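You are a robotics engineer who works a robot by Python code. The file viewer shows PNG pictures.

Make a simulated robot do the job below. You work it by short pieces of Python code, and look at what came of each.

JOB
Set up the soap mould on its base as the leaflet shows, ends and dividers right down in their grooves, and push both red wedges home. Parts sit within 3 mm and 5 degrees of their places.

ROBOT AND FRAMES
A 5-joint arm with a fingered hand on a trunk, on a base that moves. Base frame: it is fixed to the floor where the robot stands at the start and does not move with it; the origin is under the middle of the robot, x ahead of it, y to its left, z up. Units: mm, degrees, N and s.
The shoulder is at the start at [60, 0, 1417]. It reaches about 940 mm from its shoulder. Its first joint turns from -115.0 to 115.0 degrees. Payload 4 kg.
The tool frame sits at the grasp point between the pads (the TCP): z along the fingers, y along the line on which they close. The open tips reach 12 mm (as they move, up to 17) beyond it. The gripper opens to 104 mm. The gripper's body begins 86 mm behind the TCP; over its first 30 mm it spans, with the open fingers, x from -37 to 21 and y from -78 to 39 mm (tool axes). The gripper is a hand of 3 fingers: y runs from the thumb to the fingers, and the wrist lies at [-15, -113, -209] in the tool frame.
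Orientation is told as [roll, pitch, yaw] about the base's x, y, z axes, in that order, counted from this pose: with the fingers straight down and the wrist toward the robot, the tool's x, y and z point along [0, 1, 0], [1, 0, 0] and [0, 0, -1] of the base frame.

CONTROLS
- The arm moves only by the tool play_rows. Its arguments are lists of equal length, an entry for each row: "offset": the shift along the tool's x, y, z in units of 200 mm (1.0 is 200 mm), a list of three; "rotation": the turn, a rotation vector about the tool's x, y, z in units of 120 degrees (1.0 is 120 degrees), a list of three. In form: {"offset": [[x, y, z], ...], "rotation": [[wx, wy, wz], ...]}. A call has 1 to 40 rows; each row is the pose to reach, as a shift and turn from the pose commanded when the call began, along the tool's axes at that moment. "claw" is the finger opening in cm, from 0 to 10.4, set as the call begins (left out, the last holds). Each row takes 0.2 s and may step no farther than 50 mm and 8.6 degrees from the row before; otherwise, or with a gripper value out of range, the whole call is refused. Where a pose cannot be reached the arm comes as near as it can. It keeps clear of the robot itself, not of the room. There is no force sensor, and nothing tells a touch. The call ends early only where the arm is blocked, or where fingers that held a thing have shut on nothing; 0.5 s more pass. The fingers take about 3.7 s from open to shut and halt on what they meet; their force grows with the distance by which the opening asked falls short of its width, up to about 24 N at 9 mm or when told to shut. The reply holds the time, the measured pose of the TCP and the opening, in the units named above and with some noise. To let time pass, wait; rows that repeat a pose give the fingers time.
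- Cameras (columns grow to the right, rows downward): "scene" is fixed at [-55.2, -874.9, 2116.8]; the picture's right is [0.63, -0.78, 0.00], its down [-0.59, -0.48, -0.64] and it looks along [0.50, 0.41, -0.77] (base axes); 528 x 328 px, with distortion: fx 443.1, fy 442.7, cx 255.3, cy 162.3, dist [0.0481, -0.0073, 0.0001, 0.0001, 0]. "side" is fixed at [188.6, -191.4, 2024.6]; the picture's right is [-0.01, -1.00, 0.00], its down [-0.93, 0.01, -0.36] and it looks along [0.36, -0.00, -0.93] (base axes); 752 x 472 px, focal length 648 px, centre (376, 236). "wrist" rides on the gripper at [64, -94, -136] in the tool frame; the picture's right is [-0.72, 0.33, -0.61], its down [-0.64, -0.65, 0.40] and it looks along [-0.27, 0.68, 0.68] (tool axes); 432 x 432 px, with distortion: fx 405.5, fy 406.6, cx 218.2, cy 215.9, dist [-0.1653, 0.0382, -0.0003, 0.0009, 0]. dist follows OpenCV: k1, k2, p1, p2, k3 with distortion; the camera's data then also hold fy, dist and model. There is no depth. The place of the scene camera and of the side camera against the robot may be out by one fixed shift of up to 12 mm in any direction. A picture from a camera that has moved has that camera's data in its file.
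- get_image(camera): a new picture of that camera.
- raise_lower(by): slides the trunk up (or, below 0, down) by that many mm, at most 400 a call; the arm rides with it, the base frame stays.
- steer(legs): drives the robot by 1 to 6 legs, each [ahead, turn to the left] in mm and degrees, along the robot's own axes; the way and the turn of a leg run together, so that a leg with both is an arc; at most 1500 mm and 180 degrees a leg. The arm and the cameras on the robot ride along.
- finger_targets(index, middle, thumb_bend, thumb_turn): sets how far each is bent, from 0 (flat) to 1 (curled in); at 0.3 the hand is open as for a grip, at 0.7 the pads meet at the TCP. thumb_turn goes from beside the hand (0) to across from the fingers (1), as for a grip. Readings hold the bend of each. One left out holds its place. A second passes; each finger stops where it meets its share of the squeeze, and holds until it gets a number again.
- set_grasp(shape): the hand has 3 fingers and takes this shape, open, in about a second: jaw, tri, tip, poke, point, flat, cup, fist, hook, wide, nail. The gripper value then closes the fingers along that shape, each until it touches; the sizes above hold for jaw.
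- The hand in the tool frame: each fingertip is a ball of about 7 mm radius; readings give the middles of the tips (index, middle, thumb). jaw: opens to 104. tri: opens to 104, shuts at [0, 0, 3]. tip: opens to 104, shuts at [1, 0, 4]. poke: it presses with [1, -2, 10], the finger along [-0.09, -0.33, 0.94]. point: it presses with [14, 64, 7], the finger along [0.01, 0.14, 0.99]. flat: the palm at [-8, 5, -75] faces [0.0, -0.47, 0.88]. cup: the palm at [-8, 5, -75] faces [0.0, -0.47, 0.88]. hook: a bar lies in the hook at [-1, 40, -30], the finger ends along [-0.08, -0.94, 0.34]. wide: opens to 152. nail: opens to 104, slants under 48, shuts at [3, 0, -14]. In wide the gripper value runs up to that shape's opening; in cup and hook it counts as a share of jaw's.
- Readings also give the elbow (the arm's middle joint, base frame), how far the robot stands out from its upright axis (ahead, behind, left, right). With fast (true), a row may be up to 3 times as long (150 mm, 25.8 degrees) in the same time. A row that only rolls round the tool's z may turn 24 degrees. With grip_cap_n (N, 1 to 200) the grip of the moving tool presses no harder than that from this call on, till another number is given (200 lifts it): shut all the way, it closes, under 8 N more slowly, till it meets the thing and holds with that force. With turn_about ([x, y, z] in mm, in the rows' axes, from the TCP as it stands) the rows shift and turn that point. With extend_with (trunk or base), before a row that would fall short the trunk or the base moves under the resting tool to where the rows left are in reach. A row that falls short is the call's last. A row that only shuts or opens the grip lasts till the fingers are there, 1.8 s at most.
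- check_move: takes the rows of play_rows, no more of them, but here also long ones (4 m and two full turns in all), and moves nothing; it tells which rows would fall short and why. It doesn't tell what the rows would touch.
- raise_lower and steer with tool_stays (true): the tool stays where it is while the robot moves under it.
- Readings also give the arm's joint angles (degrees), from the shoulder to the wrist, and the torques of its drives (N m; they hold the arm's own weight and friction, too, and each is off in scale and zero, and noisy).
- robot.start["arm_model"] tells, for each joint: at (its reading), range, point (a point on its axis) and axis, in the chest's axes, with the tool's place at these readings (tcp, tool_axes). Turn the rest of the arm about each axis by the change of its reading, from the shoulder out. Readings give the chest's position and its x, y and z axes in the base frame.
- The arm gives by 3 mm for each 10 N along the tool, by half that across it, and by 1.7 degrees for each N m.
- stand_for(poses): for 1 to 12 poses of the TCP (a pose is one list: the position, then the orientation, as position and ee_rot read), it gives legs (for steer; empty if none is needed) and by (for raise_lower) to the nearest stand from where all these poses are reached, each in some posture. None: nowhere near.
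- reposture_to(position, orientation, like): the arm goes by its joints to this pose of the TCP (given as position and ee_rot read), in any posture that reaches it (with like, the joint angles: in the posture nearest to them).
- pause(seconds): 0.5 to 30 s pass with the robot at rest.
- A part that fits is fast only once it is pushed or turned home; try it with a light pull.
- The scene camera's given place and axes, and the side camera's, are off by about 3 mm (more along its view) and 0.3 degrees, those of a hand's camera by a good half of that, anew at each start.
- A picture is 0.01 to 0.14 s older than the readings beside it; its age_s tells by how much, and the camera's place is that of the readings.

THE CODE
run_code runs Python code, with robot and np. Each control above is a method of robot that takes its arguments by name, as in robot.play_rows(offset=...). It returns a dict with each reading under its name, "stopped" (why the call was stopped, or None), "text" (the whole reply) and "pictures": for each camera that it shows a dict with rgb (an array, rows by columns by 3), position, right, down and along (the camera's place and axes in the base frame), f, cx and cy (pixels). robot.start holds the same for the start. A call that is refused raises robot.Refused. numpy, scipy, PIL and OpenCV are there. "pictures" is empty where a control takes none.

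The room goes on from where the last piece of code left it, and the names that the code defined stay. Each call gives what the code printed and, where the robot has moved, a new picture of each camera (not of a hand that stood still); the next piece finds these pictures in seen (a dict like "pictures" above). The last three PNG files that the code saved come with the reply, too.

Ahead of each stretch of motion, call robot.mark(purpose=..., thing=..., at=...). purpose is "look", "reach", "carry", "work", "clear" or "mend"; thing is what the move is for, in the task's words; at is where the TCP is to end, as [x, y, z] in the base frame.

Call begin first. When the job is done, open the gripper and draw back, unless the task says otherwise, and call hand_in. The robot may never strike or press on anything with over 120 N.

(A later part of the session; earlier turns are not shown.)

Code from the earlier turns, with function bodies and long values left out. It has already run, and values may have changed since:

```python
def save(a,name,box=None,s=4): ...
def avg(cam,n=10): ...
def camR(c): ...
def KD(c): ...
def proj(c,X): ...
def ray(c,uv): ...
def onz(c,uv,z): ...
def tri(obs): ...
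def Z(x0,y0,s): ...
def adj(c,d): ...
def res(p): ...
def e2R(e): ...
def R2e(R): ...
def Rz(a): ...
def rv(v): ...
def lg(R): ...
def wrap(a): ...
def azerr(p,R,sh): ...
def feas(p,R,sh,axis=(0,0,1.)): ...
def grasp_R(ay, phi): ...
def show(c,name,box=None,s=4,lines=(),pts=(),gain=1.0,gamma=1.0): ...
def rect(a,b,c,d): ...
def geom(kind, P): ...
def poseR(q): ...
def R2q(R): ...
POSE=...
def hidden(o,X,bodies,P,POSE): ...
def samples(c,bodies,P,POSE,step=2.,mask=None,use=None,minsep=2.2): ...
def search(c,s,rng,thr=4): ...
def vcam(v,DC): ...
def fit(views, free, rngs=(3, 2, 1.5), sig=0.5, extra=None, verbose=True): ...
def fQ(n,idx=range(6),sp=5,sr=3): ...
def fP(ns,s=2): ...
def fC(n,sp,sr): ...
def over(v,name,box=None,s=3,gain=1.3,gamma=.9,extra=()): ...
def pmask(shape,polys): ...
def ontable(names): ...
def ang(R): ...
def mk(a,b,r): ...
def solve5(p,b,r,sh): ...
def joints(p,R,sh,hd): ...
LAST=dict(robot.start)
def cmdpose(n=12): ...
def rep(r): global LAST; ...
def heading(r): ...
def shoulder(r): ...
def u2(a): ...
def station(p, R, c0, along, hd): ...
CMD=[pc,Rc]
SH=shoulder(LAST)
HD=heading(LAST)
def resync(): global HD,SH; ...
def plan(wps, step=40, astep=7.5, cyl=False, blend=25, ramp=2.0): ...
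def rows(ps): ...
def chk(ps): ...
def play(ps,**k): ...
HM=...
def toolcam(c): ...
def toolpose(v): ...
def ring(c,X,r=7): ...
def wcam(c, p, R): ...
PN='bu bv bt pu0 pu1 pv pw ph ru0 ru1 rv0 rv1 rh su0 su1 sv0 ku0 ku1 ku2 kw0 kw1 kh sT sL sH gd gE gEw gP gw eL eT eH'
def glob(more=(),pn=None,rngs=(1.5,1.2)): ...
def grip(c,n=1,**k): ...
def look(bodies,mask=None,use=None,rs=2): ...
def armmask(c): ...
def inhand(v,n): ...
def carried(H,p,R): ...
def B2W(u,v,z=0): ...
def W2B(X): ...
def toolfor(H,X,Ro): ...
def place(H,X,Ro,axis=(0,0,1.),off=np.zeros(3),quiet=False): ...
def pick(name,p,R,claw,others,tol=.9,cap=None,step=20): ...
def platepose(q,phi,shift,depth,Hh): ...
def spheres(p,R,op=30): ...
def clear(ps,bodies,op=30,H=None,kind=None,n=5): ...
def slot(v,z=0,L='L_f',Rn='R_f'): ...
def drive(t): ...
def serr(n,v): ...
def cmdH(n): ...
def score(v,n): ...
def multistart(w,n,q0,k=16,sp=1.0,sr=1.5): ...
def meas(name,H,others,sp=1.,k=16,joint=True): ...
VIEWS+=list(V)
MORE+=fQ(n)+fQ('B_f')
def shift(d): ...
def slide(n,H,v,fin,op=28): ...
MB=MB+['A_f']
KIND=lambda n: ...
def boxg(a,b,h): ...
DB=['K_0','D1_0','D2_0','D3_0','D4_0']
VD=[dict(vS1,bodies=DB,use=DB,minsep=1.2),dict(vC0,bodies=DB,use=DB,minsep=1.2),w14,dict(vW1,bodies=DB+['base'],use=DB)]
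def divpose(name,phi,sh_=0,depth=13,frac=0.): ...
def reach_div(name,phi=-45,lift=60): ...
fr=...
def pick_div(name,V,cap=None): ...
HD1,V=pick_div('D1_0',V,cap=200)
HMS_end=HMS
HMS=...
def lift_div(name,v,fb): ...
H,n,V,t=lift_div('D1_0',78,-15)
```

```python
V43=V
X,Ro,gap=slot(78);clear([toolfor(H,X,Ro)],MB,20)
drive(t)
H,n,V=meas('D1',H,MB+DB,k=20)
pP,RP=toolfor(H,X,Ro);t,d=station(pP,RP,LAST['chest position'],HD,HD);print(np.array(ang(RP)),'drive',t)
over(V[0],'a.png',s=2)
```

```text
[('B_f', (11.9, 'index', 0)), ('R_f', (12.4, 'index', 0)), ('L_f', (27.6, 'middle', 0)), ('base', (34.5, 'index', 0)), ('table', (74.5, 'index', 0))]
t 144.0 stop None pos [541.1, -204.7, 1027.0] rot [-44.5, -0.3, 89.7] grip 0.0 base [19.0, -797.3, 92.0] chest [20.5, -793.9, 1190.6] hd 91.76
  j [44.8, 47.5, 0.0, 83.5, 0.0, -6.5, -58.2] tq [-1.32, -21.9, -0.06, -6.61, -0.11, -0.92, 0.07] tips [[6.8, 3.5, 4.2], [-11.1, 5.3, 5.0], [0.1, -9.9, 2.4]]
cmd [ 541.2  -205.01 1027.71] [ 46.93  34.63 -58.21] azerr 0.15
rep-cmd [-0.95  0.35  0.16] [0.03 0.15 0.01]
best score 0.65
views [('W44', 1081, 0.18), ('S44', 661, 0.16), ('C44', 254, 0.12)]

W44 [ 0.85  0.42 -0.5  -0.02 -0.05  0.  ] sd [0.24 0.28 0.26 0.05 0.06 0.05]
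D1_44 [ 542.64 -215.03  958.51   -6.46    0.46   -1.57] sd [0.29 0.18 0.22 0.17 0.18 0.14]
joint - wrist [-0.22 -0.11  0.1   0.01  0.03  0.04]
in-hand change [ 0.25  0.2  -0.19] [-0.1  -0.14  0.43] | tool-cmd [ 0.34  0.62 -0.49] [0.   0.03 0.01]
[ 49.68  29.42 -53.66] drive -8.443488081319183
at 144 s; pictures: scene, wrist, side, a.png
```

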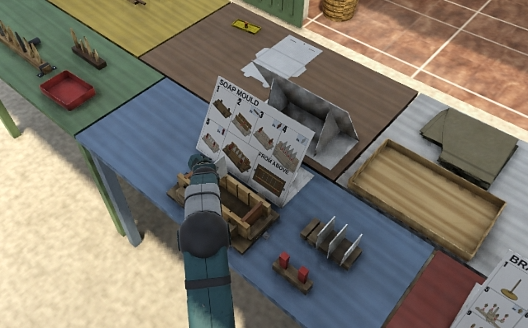

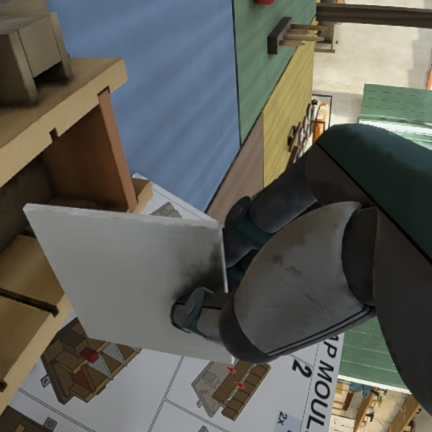

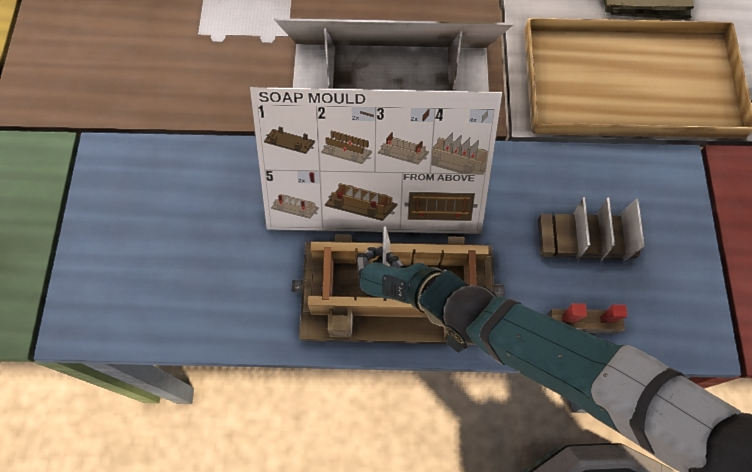

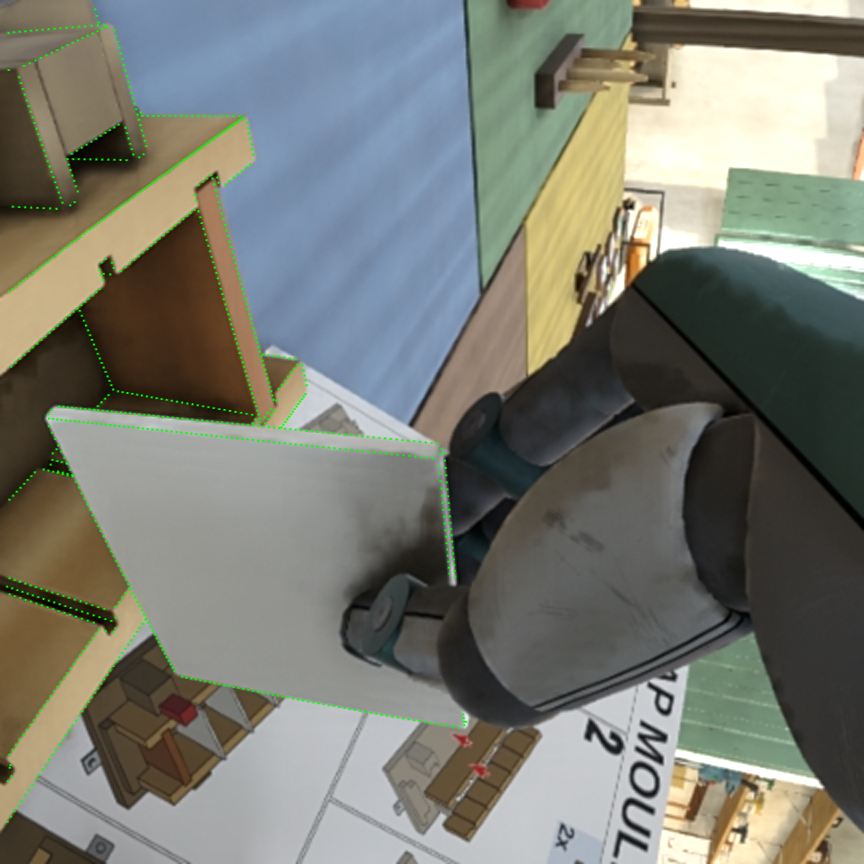

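```python
VIEWS+=[V[0],V[1]];MORE+=fQ(n)
AX=(1,.7,.1)
ps=plan([place(cmdH(n),X+[0,0,75],Ro,AX)],step=14,astep=2,ramp=3)
play(ps)
H,n,V=meas('D1',H,MB+DB,k=10);serr(n,78)
VIEWS+=list(V);MORE+=fQ(n)+fQ('A_f')
import io,contextlib
f=io.StringIO()
with contextlib.redirect_stdout(f): glob(MORE,pn=PN+' dL dT dH',rngs=(1.2,1.))
print('\n'.join(l for l in f.getvalue().split('\n') if l[:3] in('bu=','mou','sid','L_f','R_f','bas','B_f','A_f','D1_')))
serr(n,78);H=inhand(V[0],n)
over(V[0],'a.png',(0,150,250,400),5)
```

```text
residual turn -0.43
t 145.9 stop None pos [544.4, -152.3, 1003.5] rot [-45.4, -6.1, 90.0] grip 0.0 base [19.0, -797.5, 91.9] chest [20.5, -793.5, 1190.6] hd 91.75
  j [42.5, 55.5, 0.0, 75.3, 0.0, -11.3, -54.5] tq [-0.12, -22.57, -0.19, -6.94, -0.07, -0.99, 0.11] tips [[5.9, 3.0, 4.3], [-11.1, 5.3, 5.0], [0.1, -9.9, 2.4]]
  err [1.11 1.56 0.18] [-0.16 -0.12 -0.05]
rep-cmd [ 0.49  0.83 -0.57] [-0.14  0.02  0.08]
best score 0.72
views [('W45', 959, 0.19), ('S45', 645, 0.19), ('C45', 274, 0.12)]

W45 [ 0.86  0.58 -0.41 -0.07 -0.12  0.08] sd [0.19 0.26 0.24 0.06 0.06 0.06]
D1_45 [ 546.29 -155.73  933.4    -0.02   -0.25   -1.81] sd [0.33 0.19 0.2  0.2  0.18 0.15]
joint - wrist [-0.16 -0.08  0.1   0.11 -0.05  0.03]
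in-hand change [ 0.22  0.45 -0.33] [0.1  0.12 0.87] | tool-cmd [ 0.96  1.22 -0.64] [-0.14 -0.11  0.13]
SLOT near corner [ 0.39  1.33 74.7 ] far corner [ 0.38  0.35 75.12] lean,tilt,yaw [-0.02 -0.25 -0.6 ] play u 1.42
bu=94.69(0.09) bv=179.50(0.13) bt=17.21(0.23) pu0=68.23(0.14) pu1=89.92(0.13) pv=104.00(0.07) pw=14.75(0.10) ph=54.68(0.18) ru0=-48.11(0.24) ru1=67.72(0.20) rv0=161.38(0.19) rv1=173.60(0.15) rh=13.35(0.15) su0=-31.55(0.95) su1=50.67(0.15) sv0=142.41(0.13) ku0=-89.64(0.11) ku1=-50.81(0.12) ku2=-63.21(0.11) kw0=13.20(0.08) kw1=19.91(0.05) kh=54.81(0.18) sT=15.83(0.03) sL=319.59(0.19) sH=69.41(0.11) gd=6.00(0.03) gE=129.99(0.08) gEw=13.44(0.06) gP=52.02(0.04) gw=5.36(0.03) eL=94.99(0.16) eT=11.44(0.08) eH=69.26(0.12) dL=94.81(0.39) dT=3.56(0.15) dH=82.54(0.49)
side [ 0.47  3.49 -1.36 -0.13 -0.18  0.04] sd [0.91 0.91 0.64 0.04 0.05 0.02]
mount [ 1.69 -0.3  -2.07 -0.03 -0.13  0.05] sd [0.24 0.17 0.3  0.03 0.03 0.03]
L_f [ 594.25 -235.88  858.95    0.05    0.04  178.21] sd [0.22 0.15 0.35 0.04 0.08 0.03]
R_f [ 492.5  -233.52  858.82    0.01   -0.04   -1.92] sd [0.23 0.16 0.34 0.04 0.09 0.03]
B_f [ 547.81 -106.01  858.92   -0.43    0.15   -0.78] sd [0.84 0.32 0.39 0.26 0.36 0.44]
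D1_44 [ 542.39 -215.53  958.73   -6.56    0.5    -1.63] sd [0.6  0.41 0.63 0.24 0.26 0.23]
D1_45 [ 545.77 -156.25  933.8    -0.01   -0.14   -1.87] sd [0.67 0.51 0.63 0.25 0.22 0.26]
A_f [ 537.74 -363.95  858.85    0.55   -0.83   -1.25] sd [3.08 0.55 1.16 0.43 1.8  0.66]
base [ 534.29 -234.37  858.27    0.      0.     -1.78] sd [0.22 0.15 0.35 0.03]
SLOT near corner [-0.08  0.96 75.42] far corner [-0.09 -0.04 75.64] lean,tilt,yaw [-0.01 -0.14 -0.61] play u 1.48
at 146 s; pictures: scene, wrist, side, a.png
```

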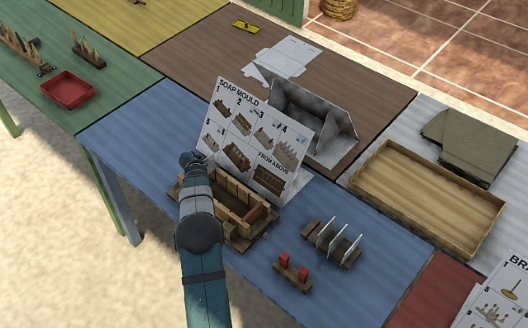

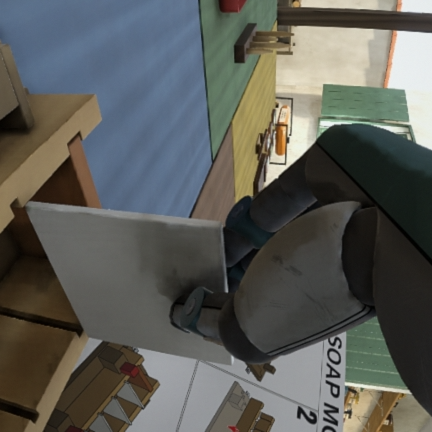

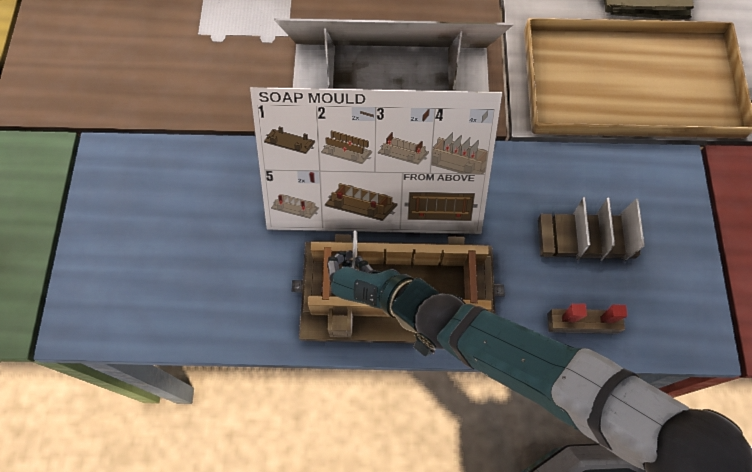

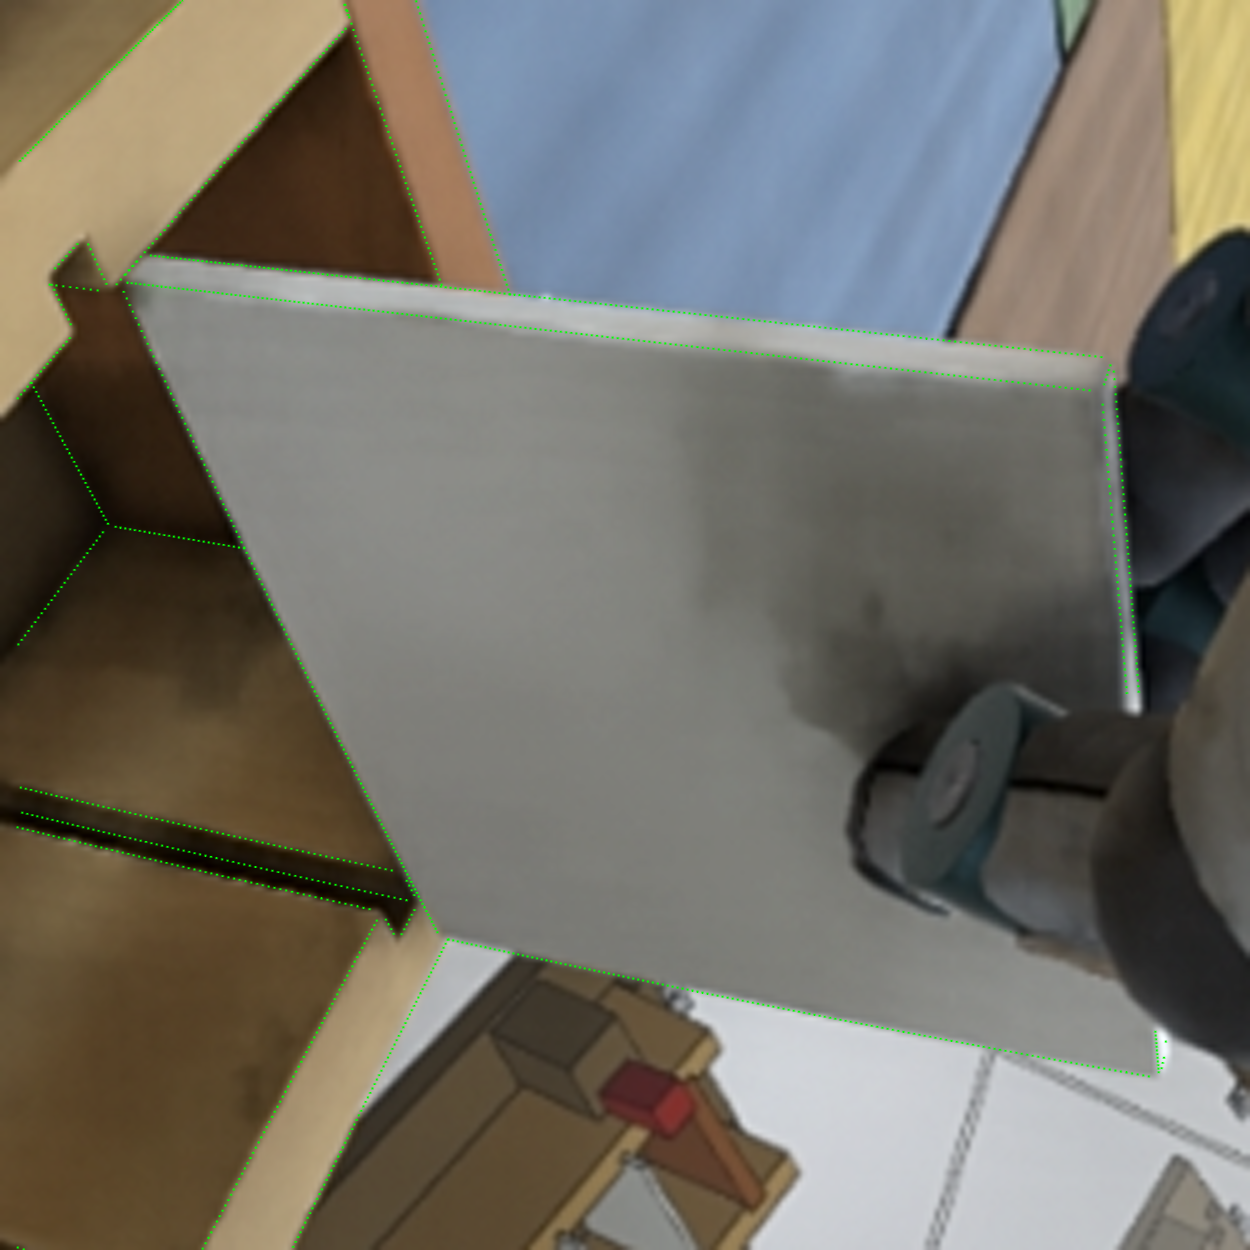

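```python
def mouth(name,H,n,v,z=71.3):
    X,Ro,gap=slot(v)
    play(plan([place(cmdH(n),X+[0,0,z],Ro,AX)],step=3,astep=1.5,ramp=1))
    H,n,V=meas(name,H,MB+DB,k=8);e=serr(n,v);return H,n,V,e
def enter(name,H,e,v):
    m=e.mean(0);a,b=-m[0]*.7,-m[1]*.9;h=max(0,e[:,2].min()-70.3)
    play([shift([a,b,-z]) for z in (h*.6,h+1,h+3.5,h+7)])
    H,n,V=meas(name,H,MB+DB,sp=1.5,k=8);e=serr(n,v);return H,n,V,e
def good(e): return abs(e[0,1]-e[1,1])<.7 and abs(e[:,1].mean())<.8 and abs(e[:,0]).max()<1.3
H,n,V,e=mouth('D1',H,n,78)
if good(e): H,n,V,e=enter('D1',H,e,78)
over(V[0],'a.png',(0,150,250,400),4)
```

```text
residual turn -0.76
t 147.0 stop None pos [543.4, -153.3, 999.2] rot [-45.7, -5.8, 90.4] grip 0.0 base [19.0, -797.5, 91.9] chest [20.4, -793.5, 1190.6] hd 91.75
  j [42.5, 55.9, 0.0, 75.4, 0.0, -11.6, -55.1] tq [-0.35, -22.61, -0.08, -7.3, -0.07, -1.02, 0.02] tips [[5.9, 3.0, 4.3], [-11.1, 5.3, 5.0], [0.1, -9.9, 2.4]]
  err [0.54 0.14 0.16] [ 0.29 -0.03 -0.21]
rep-cmd [ 0.67  0.49 -1.42] [ 0.23  0.02 -0.19]
best score 0.75
views [('W46', 1024, 0.14), ('S46', 700, 0.18), ('C46', 275, 0.12)]

W46 [-0.44  0.02  0.24  0.06 -0.01 -0.02] sd [0.18 0.26 0.23 0.06 0.06 0.06]
D1_46 [ 545.48 -156.98  929.61   -0.54   -0.48   -1.56] sd [0.25 0.18 0.19 0.18 0.17 0.13]
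joint - wrist [-0.01 -0.    0.01  0.01 -0.02  0.01]
in-hand change [0.02 0.01 0.06] [ 0.07  0.04 -0.01] | tool-cmd [ 0.09  0.11 -0.15] [ 0.18 -0.   -0.11]
SLOT near corner [-0.36 -0.03 70.95] far corner [-0.36 -0.51 71.73] lean,tilt,yaw [-0.54 -0.48 -0.29] play u 1.48
t 148.0 stop None pos [543.2, -153.8, 991.9] rot [-45.6, -5.8, 90.5] grip 0.0 base [19.0, -797.5, 91.9] chest [20.5, -793.6, 1190.6] hd 91.75
  j [42.4, 56.9, 0.0, 75.0, 0.0, -12.2, -55.1] tq [-0.61, -22.94, 0.12, -6.97, -0.16, -1.03, 0.06] tips [[5.9, 3.0, 4.3], [-11.1, 5.3, 5.0], [0.1, -9.9, 2.4]]
  err [ 0.08 -0.61  0.51] [ 0.29  0.07 -0.1 ]
rep-cmd [-0.88  0.54 -0.88] [ 0.25 -0.07 -0.05]
best score 0.70
views [('W47', 1098, 0.15), ('S47', 708, 0.18), ('C47', 283, 0.12)]

W47 [-0.22  0.36 -0.81  0.03  0.03 -0.03] sd [0.16 0.23 0.21 0.06 0.05 0.05]
D1_47 [ 544.73 -157.28  921.17   -1.4    -0.13   -0.96] sd [0.4  0.23 0.22 0.22 0.17 0.17]
joint - wrist [-0.01 -0.01  0.01 -0.   -0.01  0.01]
in-hand change [ 0.18 -1.01 -0.34] [ 0.22  0.42 -0.94] | tool-cmd [-0.55  0.6  -0.96] [ 0.16 -0.   -0.06]
SLOT near corner [-1.1  -0.84 62.79] far corner [-1.11 -0.34 63.01] lean,tilt,yaw [-1.4  -0.13  0.31] play u 1.48
at 148 s; pictures: scene, wrist, side, a.png
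```

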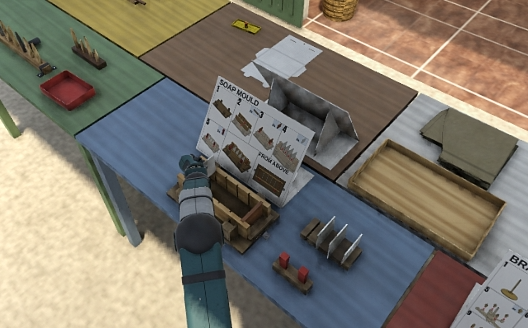

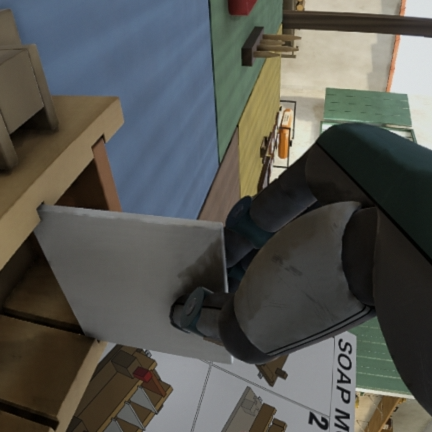

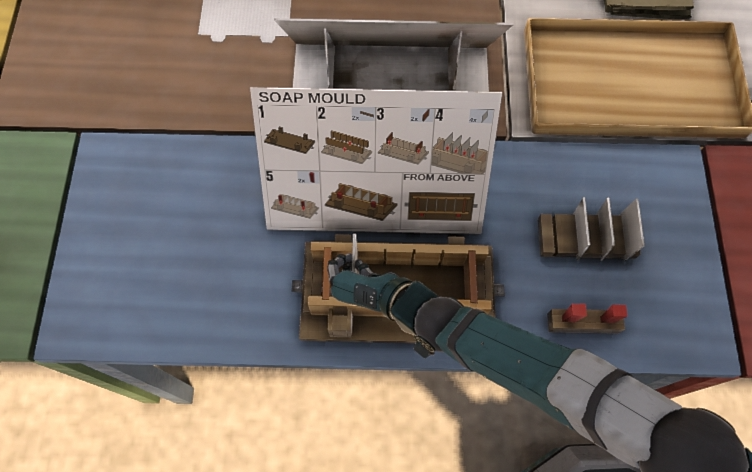

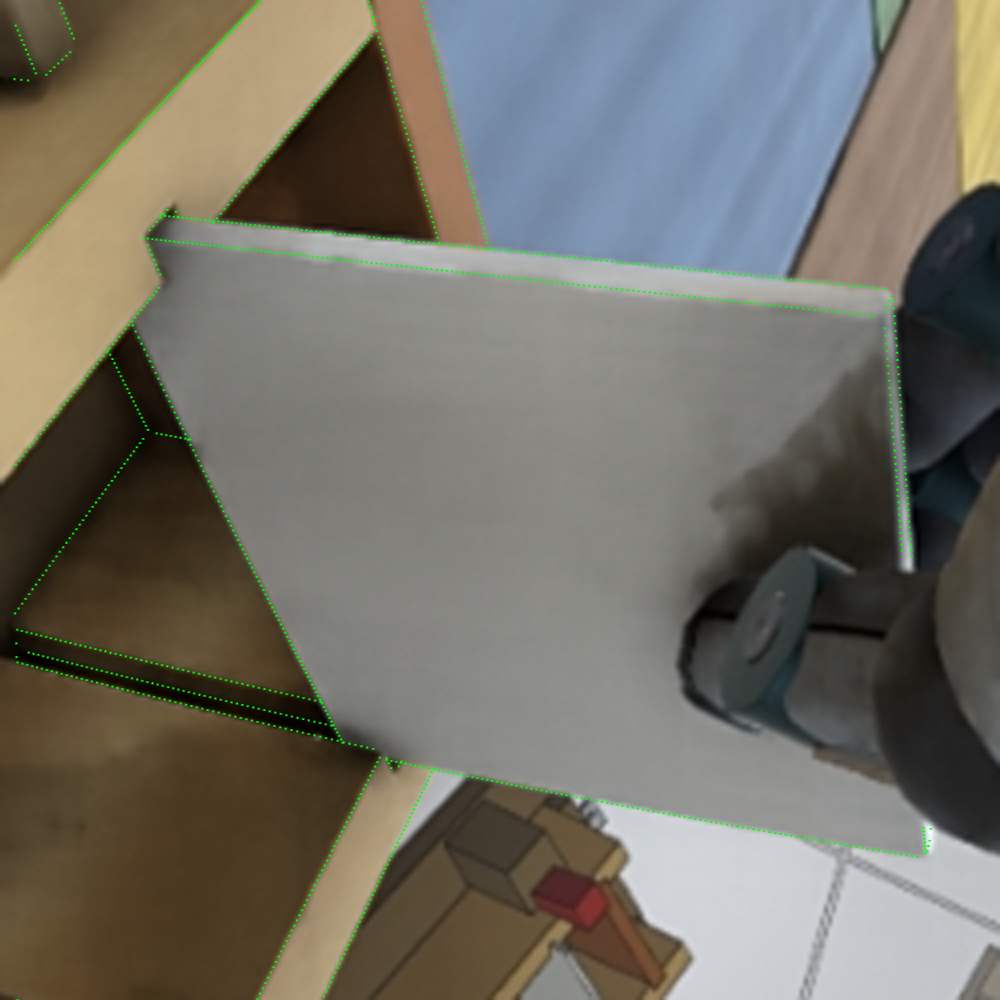

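```python
def slide(n,H,v,fin,op=22):
    e=serr(n,v);X,Ro,_=slot(v)
    m=e.mean(0);q=R2q(Ro.T@poseR(POSE[n]));top=np.array([np.radians(q[1])*35,-np.radians(q[0])*45,0])
    d=-m-top;d[2]+=.4;print(d)
    ps=plan([shift([d[0]*.7,d[1]*.7,-15]),shift(d)],step=10,ramp=3,blend=3)
    if clear(ps,MB,op)>1:
        play(ps)
        V=look(MB);fit(V[:1],fC(V[0]['id'],1,.1));POSE[fin]=carried(H,*toolpose(V[0]));serr(fin,v)
        for x in V: x['bodies']=MB+[fin]
        over(V[0],'a.png',s=2);return V
V=slide(n,H,78,'D1_f')
```

```text
SLOT near corner [-1.1  -0.84 62.79] far corner [-1.11 -0.34 63.01] lean,tilt,yaw [-1.4  -0.13  0.31] play u 1.48
[  1.19  -0.51 -62.5 ]
[('B_f', (10.4, 'index', 9)), ('R_f', (12.1, 'index', 9)), ('L_f', (27.5, 'middle', 9)), ('base', (34.4, 'index', 9)), ('table', (75.1, 'index', 9))]
t 150.3 stop None pos [544.8, -154.3, 929.4] rot [-45.7, -5.8, 90.4] grip 0.0 base [19.0, -797.5, 91.9] chest [20.3, -793.8, 1190.6] hd 91.75
  j [42.5, 64.4, 0.0, 71.8, 0.0, -16.5, -55.2] tq [-0.65, -22.63, 0.04, -5.74, -0.12, -0.54, 0.04] tips [[5.9, 3.0, 4.3], [-11.1, 5.3, 5.0], [0.1, -9.9, 2.4]]
  err [ 0.5  -0.6   0.51] [ 0.29 -0.03 -0.12]
rep-cmd [-1.11  1.33 -1.18] [ 0.19 -0.04 -0.13]
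views [('W48', 1321, 0.29)]

W48 [ 0.72 -0.54 -0.3   0.14 -0.07  0.05] sd [0.16 0.12 0.11 0.03 0.04 0.06]
SLOT near corner [ 1.01 -1.52  0.92] far corner [ 1.   -1.09  1.28] lean,tilt,yaw [-1.32 -0.22  0.26] play u 1.48
at 150 s; pictures: scene, wrist, side, a.png
```

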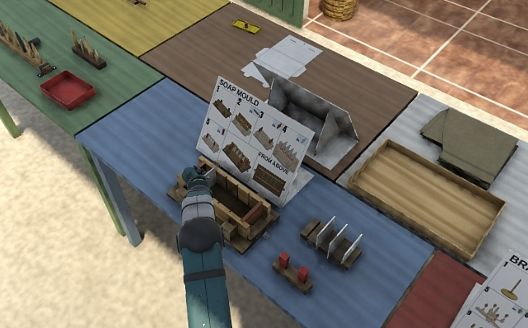

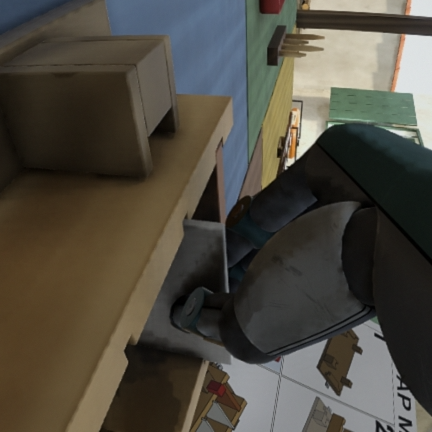

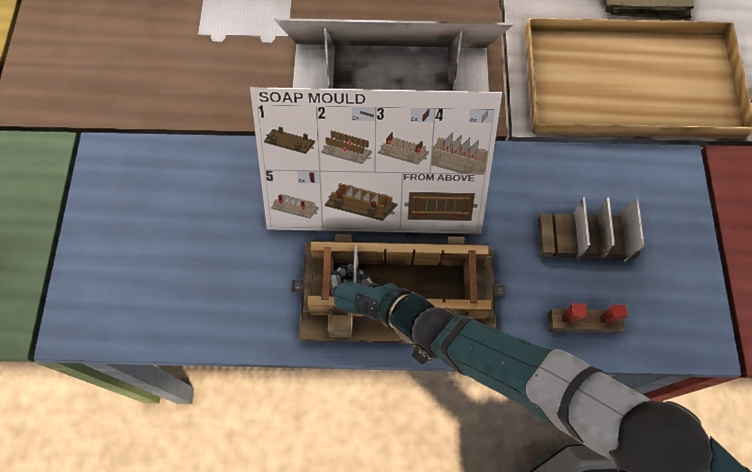

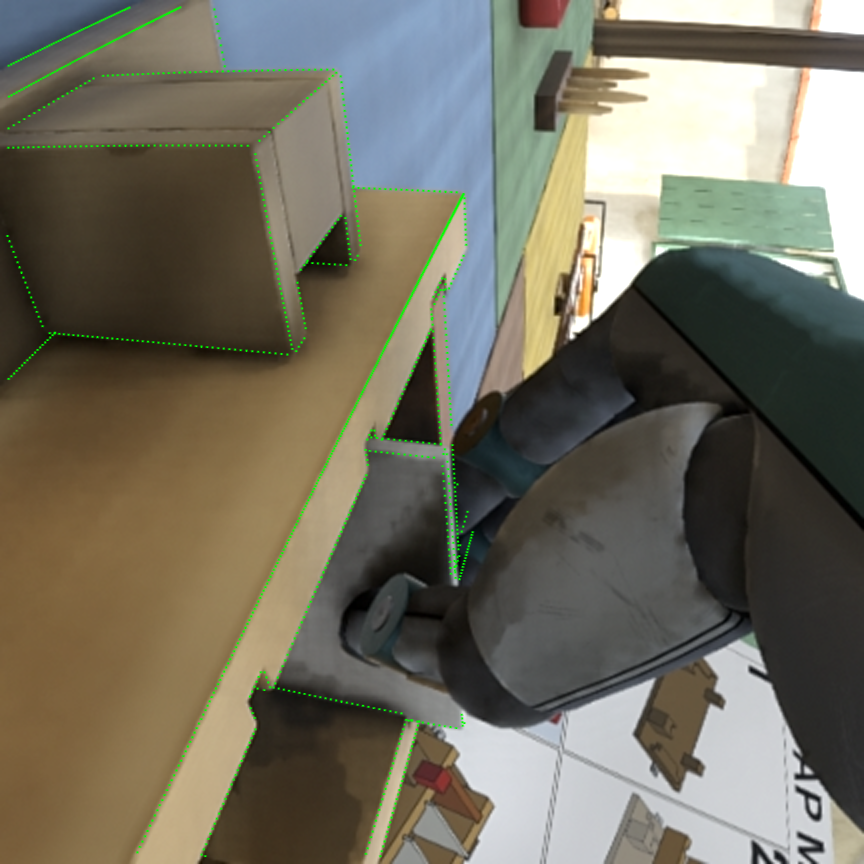

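```python
def release(fin,v):
    global MB
    robot.mark(purpose='clear',thing='divider '+fin[1],at=list(CMD[0]+[0,0,60]))
    grip(2.5)
    X,Ro,_=slot(v);POSE[fin]=np.r_[X+[0,0,.4],R2q(Ro)];MB=MB+[fin]
    V=look(MB,mask=HM|HMS|HMS_end);fit(V,fC(V[0]['id'],1,.1)+fQ(fin,sp=1,sr=.6),verbose=False);serr(fin,v)
release('D1_f',78)
V=reach_div('D2_0')
fit(V[1:],fQ('D1_f',sp=.6,sr=.5)+fQ('L_f',[0,1,5],.3,.1)+fQ('R_f',[0,1,5],.3,.1));serr('D1_f',78)
over(V[0],'a.png',s=2)
```

```text
t 151.5 stop None pos [545.2, -154.2, 927.2] rot [-45.7, -5.6, 90.4] grip 25.6 base [19.0, -797.5, 91.9] chest [20.5, -793.6, 1190.6] hd 91.75
  j [42.5, 64.4, 0.0, 71.8, 0.0, -16.5, -55.2] tq [-0.85, -23.58, -0.15, -6.65, -0.09, -0.93, 0.05] tips [[6.5, 19.6, 3.7], [-11.2, 18.5, 4.1], [-0.1, -21.7, 3.2]]
  err [ 0.9  -0.5  -1.69] [ 0.09 -0.03 -0.12]
rep-cmd [-0.21  0.93 -1.28] [0.24 0.05 0.06]
SLOT near corner [ 0.44 -0.11  1.67] far corner [0.44 0.14 1.04] lean,tilt,yaw [-0.1   0.38  0.15] play u 1.48
drive -425.6773920759742 [ 46.74  77.69  43.3    3.39 -58.96 672.63]
[('D1_f', (5.5, 'thumb', 0)), ('B_f', (15.4, 'index', 0)), ('R_f', (21.5, 'index', 0)), ('L_f', (32.2, 'middle', 0)), ('base', (43.4, 'index', 0))]
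[('D1_f', (36.5, 'index', 2)), ('D2_0', (36.9, 'index', 39)), ('L_f', (40.9, 'index', 0)), ('D3_0', (43.7, 'thumb', 39)), ('base', (51.1, 'index', 1))]
6 rows; joints min [ 42.32  59.12  47.77 -15.63 -58.96 598.83] max [ 46.73  70.13  74.15   6.48 -55.18 664.85]
every row is in reach
t 153.1 stop None pos [626.2, -156.0, 979.1] rot [-44.8, 0.0, 88.2] grip 26.4 base [19.0, -797.5, 92.0] chest [20.5, -793.6, 1190.6] hd 91.75
  j [46.8, 69.7, 0.0, 48.6, 0.0, 6.2, -59.0] tq [-0.34, -25.44, -0.31, -7.73, -0.07, -0.95, 0.07] tips [[6.5, 19.6, 3.7], [-11.2, 18.5, 4.1], [-0.1, -21.7, 3.2]]
  err [-1.57 -0.12  0.  ] [ 0.01  0.2  -0.01]
t 156.0 stop None pos [632.6, -578.5, 979.3] rot [-44.9, -0.1, 89.4] grip 26.4 base [36.6, -1226.5, 92.7] chest [38.0, -1226.6, 1190.6] hd 92.83
  j [46.8, 69.7, 0.0, 48.8, 0.0, 6.0, -59.0] tq [-0.95, -24.7, -0.15, -7.67, -0.07, -0.85, 0.1] tips [[6.5, 19.6, 3.7], [-11.2, 18.5, 4.1], [-0.1, -21.7, 3.2]]
cmd [ 631.31 -578.58  978.68] [ 46.07  34.42 -59.  ] azerr 0.09
rep-cmd [-0.52  0.23 -0.96] [0.17 0.14 0.06]
views [('S50', 1027, 0.16), ('C50', 381, 0.09)]

D1_f [ 546.15 -156.72  859.57   -0.09    0.26   -1.14] sd [0.52 0.52 0.57 0.49 0.39 0.49]
L_f [ 594.18 -235.9   858.95    0.05    0.04  178.2 ] sd [0.11 0.16 0.06]
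R_f [ 492.61 -233.31  858.82    0.01   -0.04   -1.91] sd [0.11 0.2  0.06]
SLOT near corner [ 0.28 -0.32  1.51] far corner [0.28 0.12 1.07] lean,tilt,yaw [-0.09  0.26  0.27] play u 1.40
at 156 s; pictures: scene, wrist, side, a.png
```

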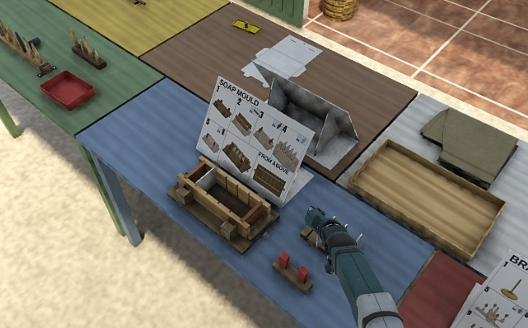

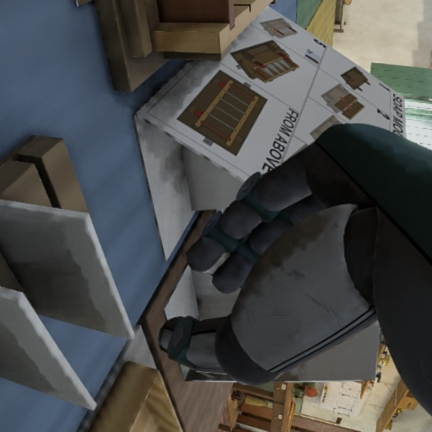

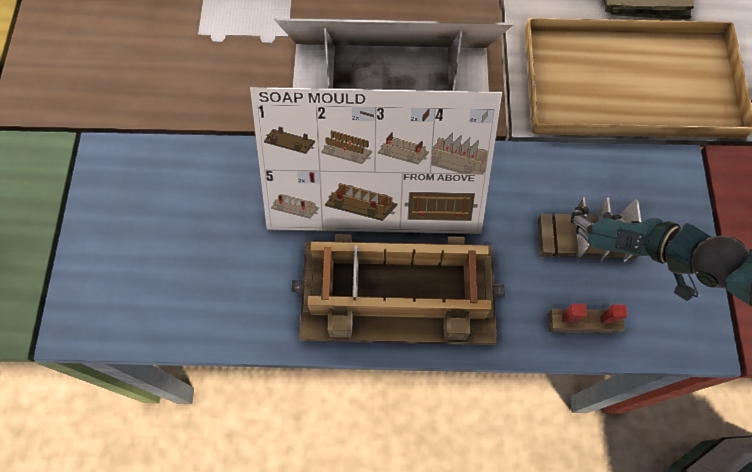

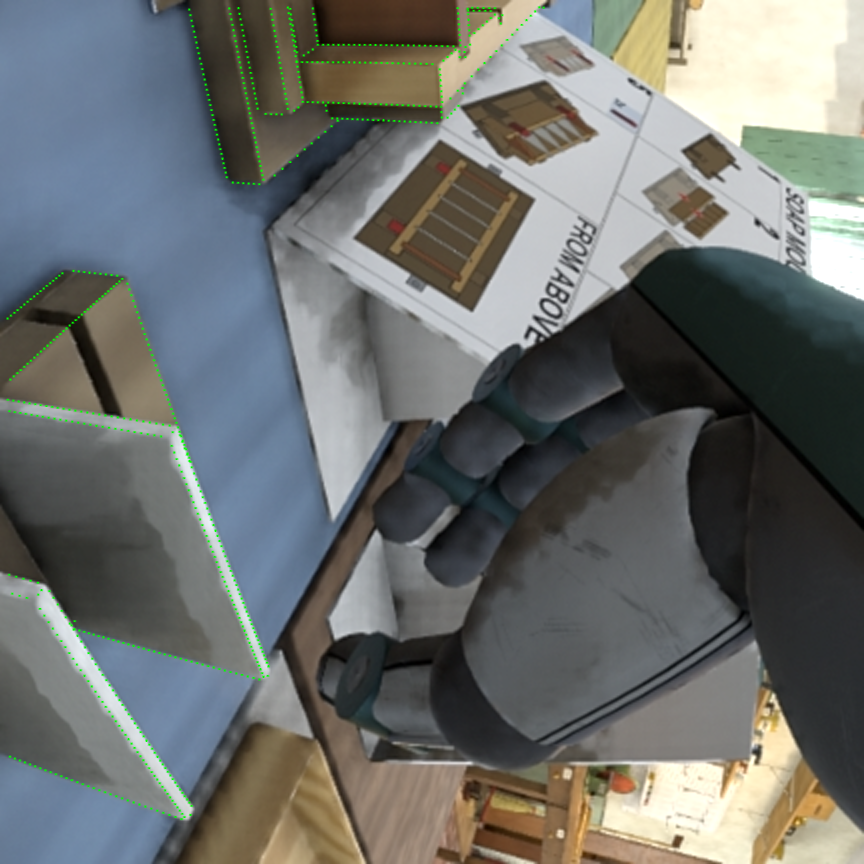

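```python
H0,V=pick_div('D2_0',V)
if LAST['grip_width']<3:
    DB.remove('D2_0')
    H,n,V,t=lift_div('D2_0',26,-50);V_D2=V
    over(V[0],'a.png',s=2)
```

```text
off [-0.38 -0.1  -0.  ]
tilt change 1.0981096200744502 [ 47.25  79.42  39.31   6.4  -57.98 678.71]
[('D3_0', (7.8, 'thumb', 6)), ('D2_0', (8.6, 'middle', 5)), ('K_0', (37.0, 'index', 6)), ('wedges', (43.3, 'camera', 6)), ('D4_0', (53.3, 'thenar', 6))]
7 rows; joints min [ 46.75  70.24  39.31   6.06 -58.88 664.05] max [ 47.25  79.42  48.2    7.18 -57.98 678.71]
every row is in reach
t 157.7 stop None pos [641.2, -578.7, 916.4] rot [-44.0, 0.0, 88.2] grip 26.4 base [36.6, -1226.4, 92.7] chest [38.1, -1226.1, 1190.6] hd 92.81
  j [47.3, 79.7, 0.0, 39.0, 0.0, 6.4, -58.1] tq [-0.61, -25.73, -0.32, -7.47, -0.1, -0.85, 0.06] tips [[6.5, 19.6, 3.7], [-11.2, 18.5, 4.1], [-0.1, -21.7, 3.2]]
  err [-0.07  0.72 -0.66] [-0.  -0.1  0. ]
rep-cmd [-2.17  2.04 -1.46] [ 0.09 -0.09  0.04]
views [('W51', 972, 0.42)]

W51 [ 0.72  0.02 -1.8   0.15 -0.09 -0.04] sd [0.18 0.08 0.2  0.03 0.07 0.03]
pinch in part frame [-0.79  0.18 66.03]
t 159.4 stop None pos [641.1, -578.4, 916.8] rot [-44.0, 0.0, 88.2] grip 0.0 base [36.6, -1226.4, 92.7] chest [38.0, -1226.2, 1190.6] hd 92.81
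  j [47.3, 79.6, 0.0, 39.0, 0.0, 6.4, -58.1] tq [-0.03, -24.83, -0.23, -7.78, -0.1, -0.76, 0.1] tips [[6.2, 4.3, 4.1], [-10.9, 5.2, 2.9], [0.1, -8.9, 2.2]]
  err [-0.17  1.02 -0.26] [-0.  -0.1  0. ]
[('K_0', (9.5, 'part', 0)), ('D3_0', (27.3, 'thumb', 0)), ('table', (34.0, 'part', 0)), ('wedges', (37.2, 'part', 9)), ('D4_0', (69.8, 'thenar', 0))]
12 rows; joints min [ 44.12  51.97  39.83  -1.31 -57.98 597.82] max [ 47.25  78.78  74.47  11.22 -57.98 677.97]
every row is in reach
t 162.1 stop None pos [559.0, -602.6, 1028.6] rot [-43.8, -0.1, 91.1] grip 0.0 base [36.6, -1226.4, 92.7] chest [38.0, -1226.2, 1190.6] hd 92.81
  j [44.2, 51.6, 0.0, 75.1, 0.0, -1.6, -57.8] tq [-0.53, -22.17, -0.21, -7.94, -0.11, -0.84, 0.1] tips [[5.3, 4.0, 4.4], [-9.5, 5.1, 4.9], [0.1, -8.9, 2.2]]
  err [-2.15 -1.62  0.34] [ 0.1   0.1  -0.22]
rep-cmd [-2.79  0.71  0.14] [ 0.12  0.15 -0.11]
best score 0.63
views [('W52', 1245, 0.24), ('S52', 1067, 0.16), ('C52', 366, 0.1)]

W52 [-0.79 -0.93 -0.73  0.17  0.02 -0.09] sd [0.32 0.19 0.32 0.04 0.06 0.04]
D2_52 [ 561.66 -609.31  959.55   -4.15   -0.43   -2.05] sd [0.26 0.16 0.23 0.16 0.15 0.14]
joint - wrist [ 0.1   0.01 -0.04 -0.08  0.03 -0.02]
in-hand change [-1.14 -5.05 -1.39] [ 5.42 -0.4  -0.71] | tool-cmd [-2.03 -0.7  -0.48] [ 0.23  0.09 -0.14]
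[ 51.3   32.02 -54.22] drive 338.7630344243316
at 162 s; pictures: scene, wrist, side, a.png
```

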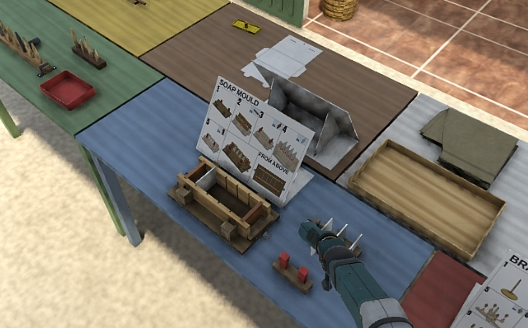

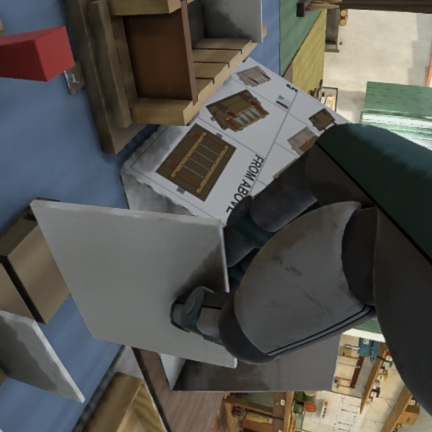

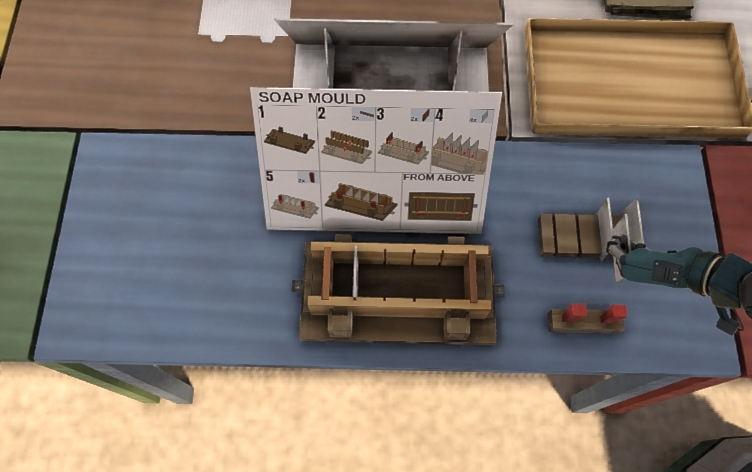

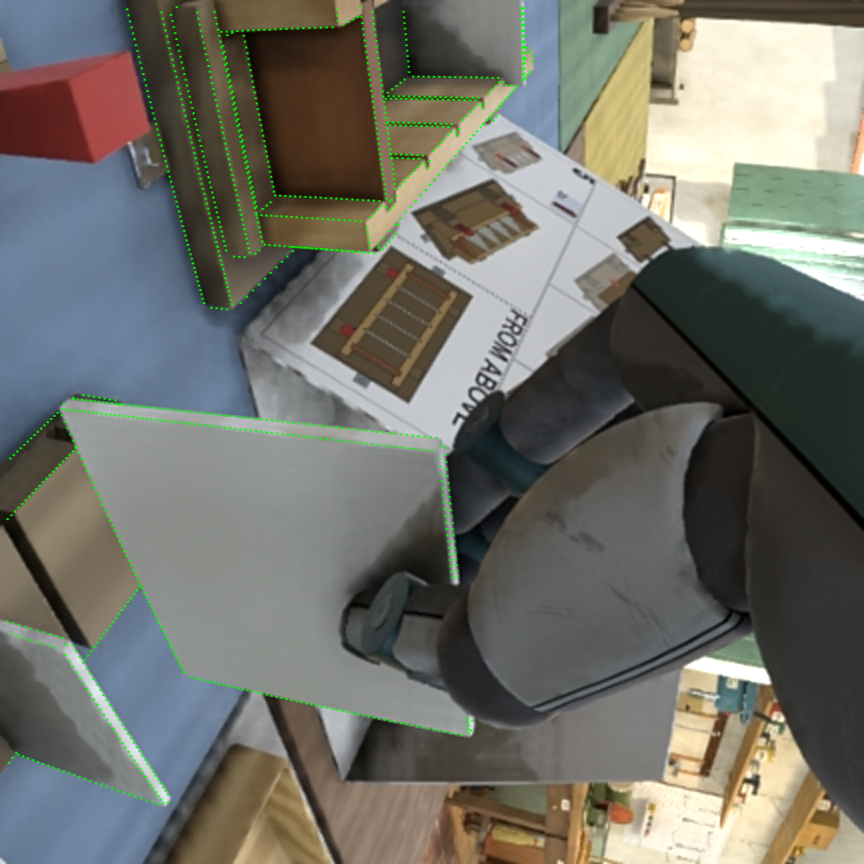

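```python
def drive(t):
    r=rep(robot.steer(legs=[[t/.997,0]]));resync()
def bring(name,H,v,t):
    X,Ro,gap=slot(v);clear([toolfor(H,X,Ro)],MB,20)
    drive(t)
    H,n,V=meas(name,H,MB+DB,k=16)
    pP,RP=toolfor(H,X,Ro);t,d=station(pP,RP,LAST['chest position'],HD,HD);print(np.array(ang(RP)),'drive',t)
    e=None
    if abs(t)<22:
        ps=plan([place(cmdH(n),X+[0,0,74],Ro,AX)],step=12,astep=2,ramp=3)
        if clear(ps,MB,2,H,'div')>3:
            play(ps);H,n,V=meas(name,H,MB+DB,k=10);e=serr(n,v)
    return H,n,V,e
H,n,V,e=bring('D2',H,26,t)
over(V[0],'a.png',(0,150,250,400),4)
```

```text
[('D1_f', (7.2, 'index', 0)), ('R_f', (10.2, 'index', 0)), ('L_f', (27.8, 'middle', 0)), ('base', (39.0, 'index', 0)), ('B_f', (56.2, 'index', 0))]
t 164.2 stop None pos [544.3, -260.0, 1028.5] rot [-43.8, 0.1, 91.0] grip 0.0 base [19.7, -884.1, 92.9] chest [20.8, -884.7, 1189.5] hd 92.74
  j [44.2, 51.7, 0.0, 74.9, 0.0, -1.4, -57.8] tq [0.2, -23.03, -0.29, -7.23, -0.03, -0.81, 0.04] tips [[5.3, 4.0, 4.4], [-9.5, 5.1, 4.9], [0.1, -8.9, 2.2]]
cmd [ 544.12 -262.56 1029.1 ] [ 48.53  35.19 -57.83] azerr -0.01
rep-cmd [-1.44  2.6  -1.87] [-0.08  0.16  0.11]
best score 0.66
views [('W53', 1322, 0.17), ('S53', 806, 0.17), ('C53', 243, 0.1)]

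W53 [ 0.58  0.38 -1.02  0.04 -0.04  0.01] sd [0.23 0.23 0.24 0.05 0.05 0.04]
D2_53 [ 546.12 -268.64  958.98   -4.28   -0.42   -2.02] sd [0.27 0.19 0.24 0.19 0.17 0.14]
joint - wrist [-0.08 -0.06  0.11  0.06 -0.06  0.02]
in-hand change [ 0.02 -0.04 -0.19] [-0.11 -0.07 -0.01] | tool-cmd [-0.29  1.84 -2.04] [-0.01  0.03  0.07]
[ 51.24  32.13 -54.21] drive -2.2428248862601694
residual turn -0.13
[('R_f', (5.8, 'part', 8)), ('L_f', (5.9, 'part', 8)), ('D1_f', (50.1, 'part', 8)), ('base', (63.4, 'part', 8)), ('table', (93.6, 'part', 8))]
t 166.4 stop None pos [541.4, -208.4, 1002.0] rot [-43.6, -4.0, 91.8] grip 0.0 base [19.7, -884.2, 92.9] chest [19.5, -885.4, 1190.7] hd 92.74
  j [41.7, 60.7, 0.0, 63.5, 0.0, -2.0, -54.6] tq [-0.78, -23.66, -0.32, -7.5, -0.01, -0.84, 0.15] tips [[5.3, 4.0, 4.4], [-9.5, 5.1, 4.9], [0.1, -8.9, 2.2]]
  err [-1.   -0.76 -0.66] [-0.2   0.05  0.12]
rep-cmd [-0.8  -0.5  -1.05] [-0.07  0.05  0.14]
best score 0.70
views [('W54', 1375, 0.17), ('S54', 741, 0.17), ('C54', 249, 0.11)]

W54 [ 0.47 -0.33 -0.52 -0.05 -0.01  0.07] sd [0.16 0.19 0.17 0.04 0.04 0.04]
D2_54 [ 544.37 -211.04  932.82   -0.41    0.06   -1.45] sd [0.24 0.18 0.2  0.17 0.17 0.13]
joint - wrist [-0.06 -0.04  0.02 -0.01  0.02  0.02]
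in-hand change [ 0.06 -0.05  0.11] [ 0.21  0.17 -0.05] | tool-cmd [-0.19 -0.33 -1.24] [-0.09  0.01  0.14]
SLOT near corner [ 0.24 -2.4  74.6 ] far corner [ 0.24 -2.48 74.5 ] lean,tilt,yaw [-0.41  0.06 -0.05] play u 1.46
at 166 s; pictures: scene, wrist, side, a.png
```

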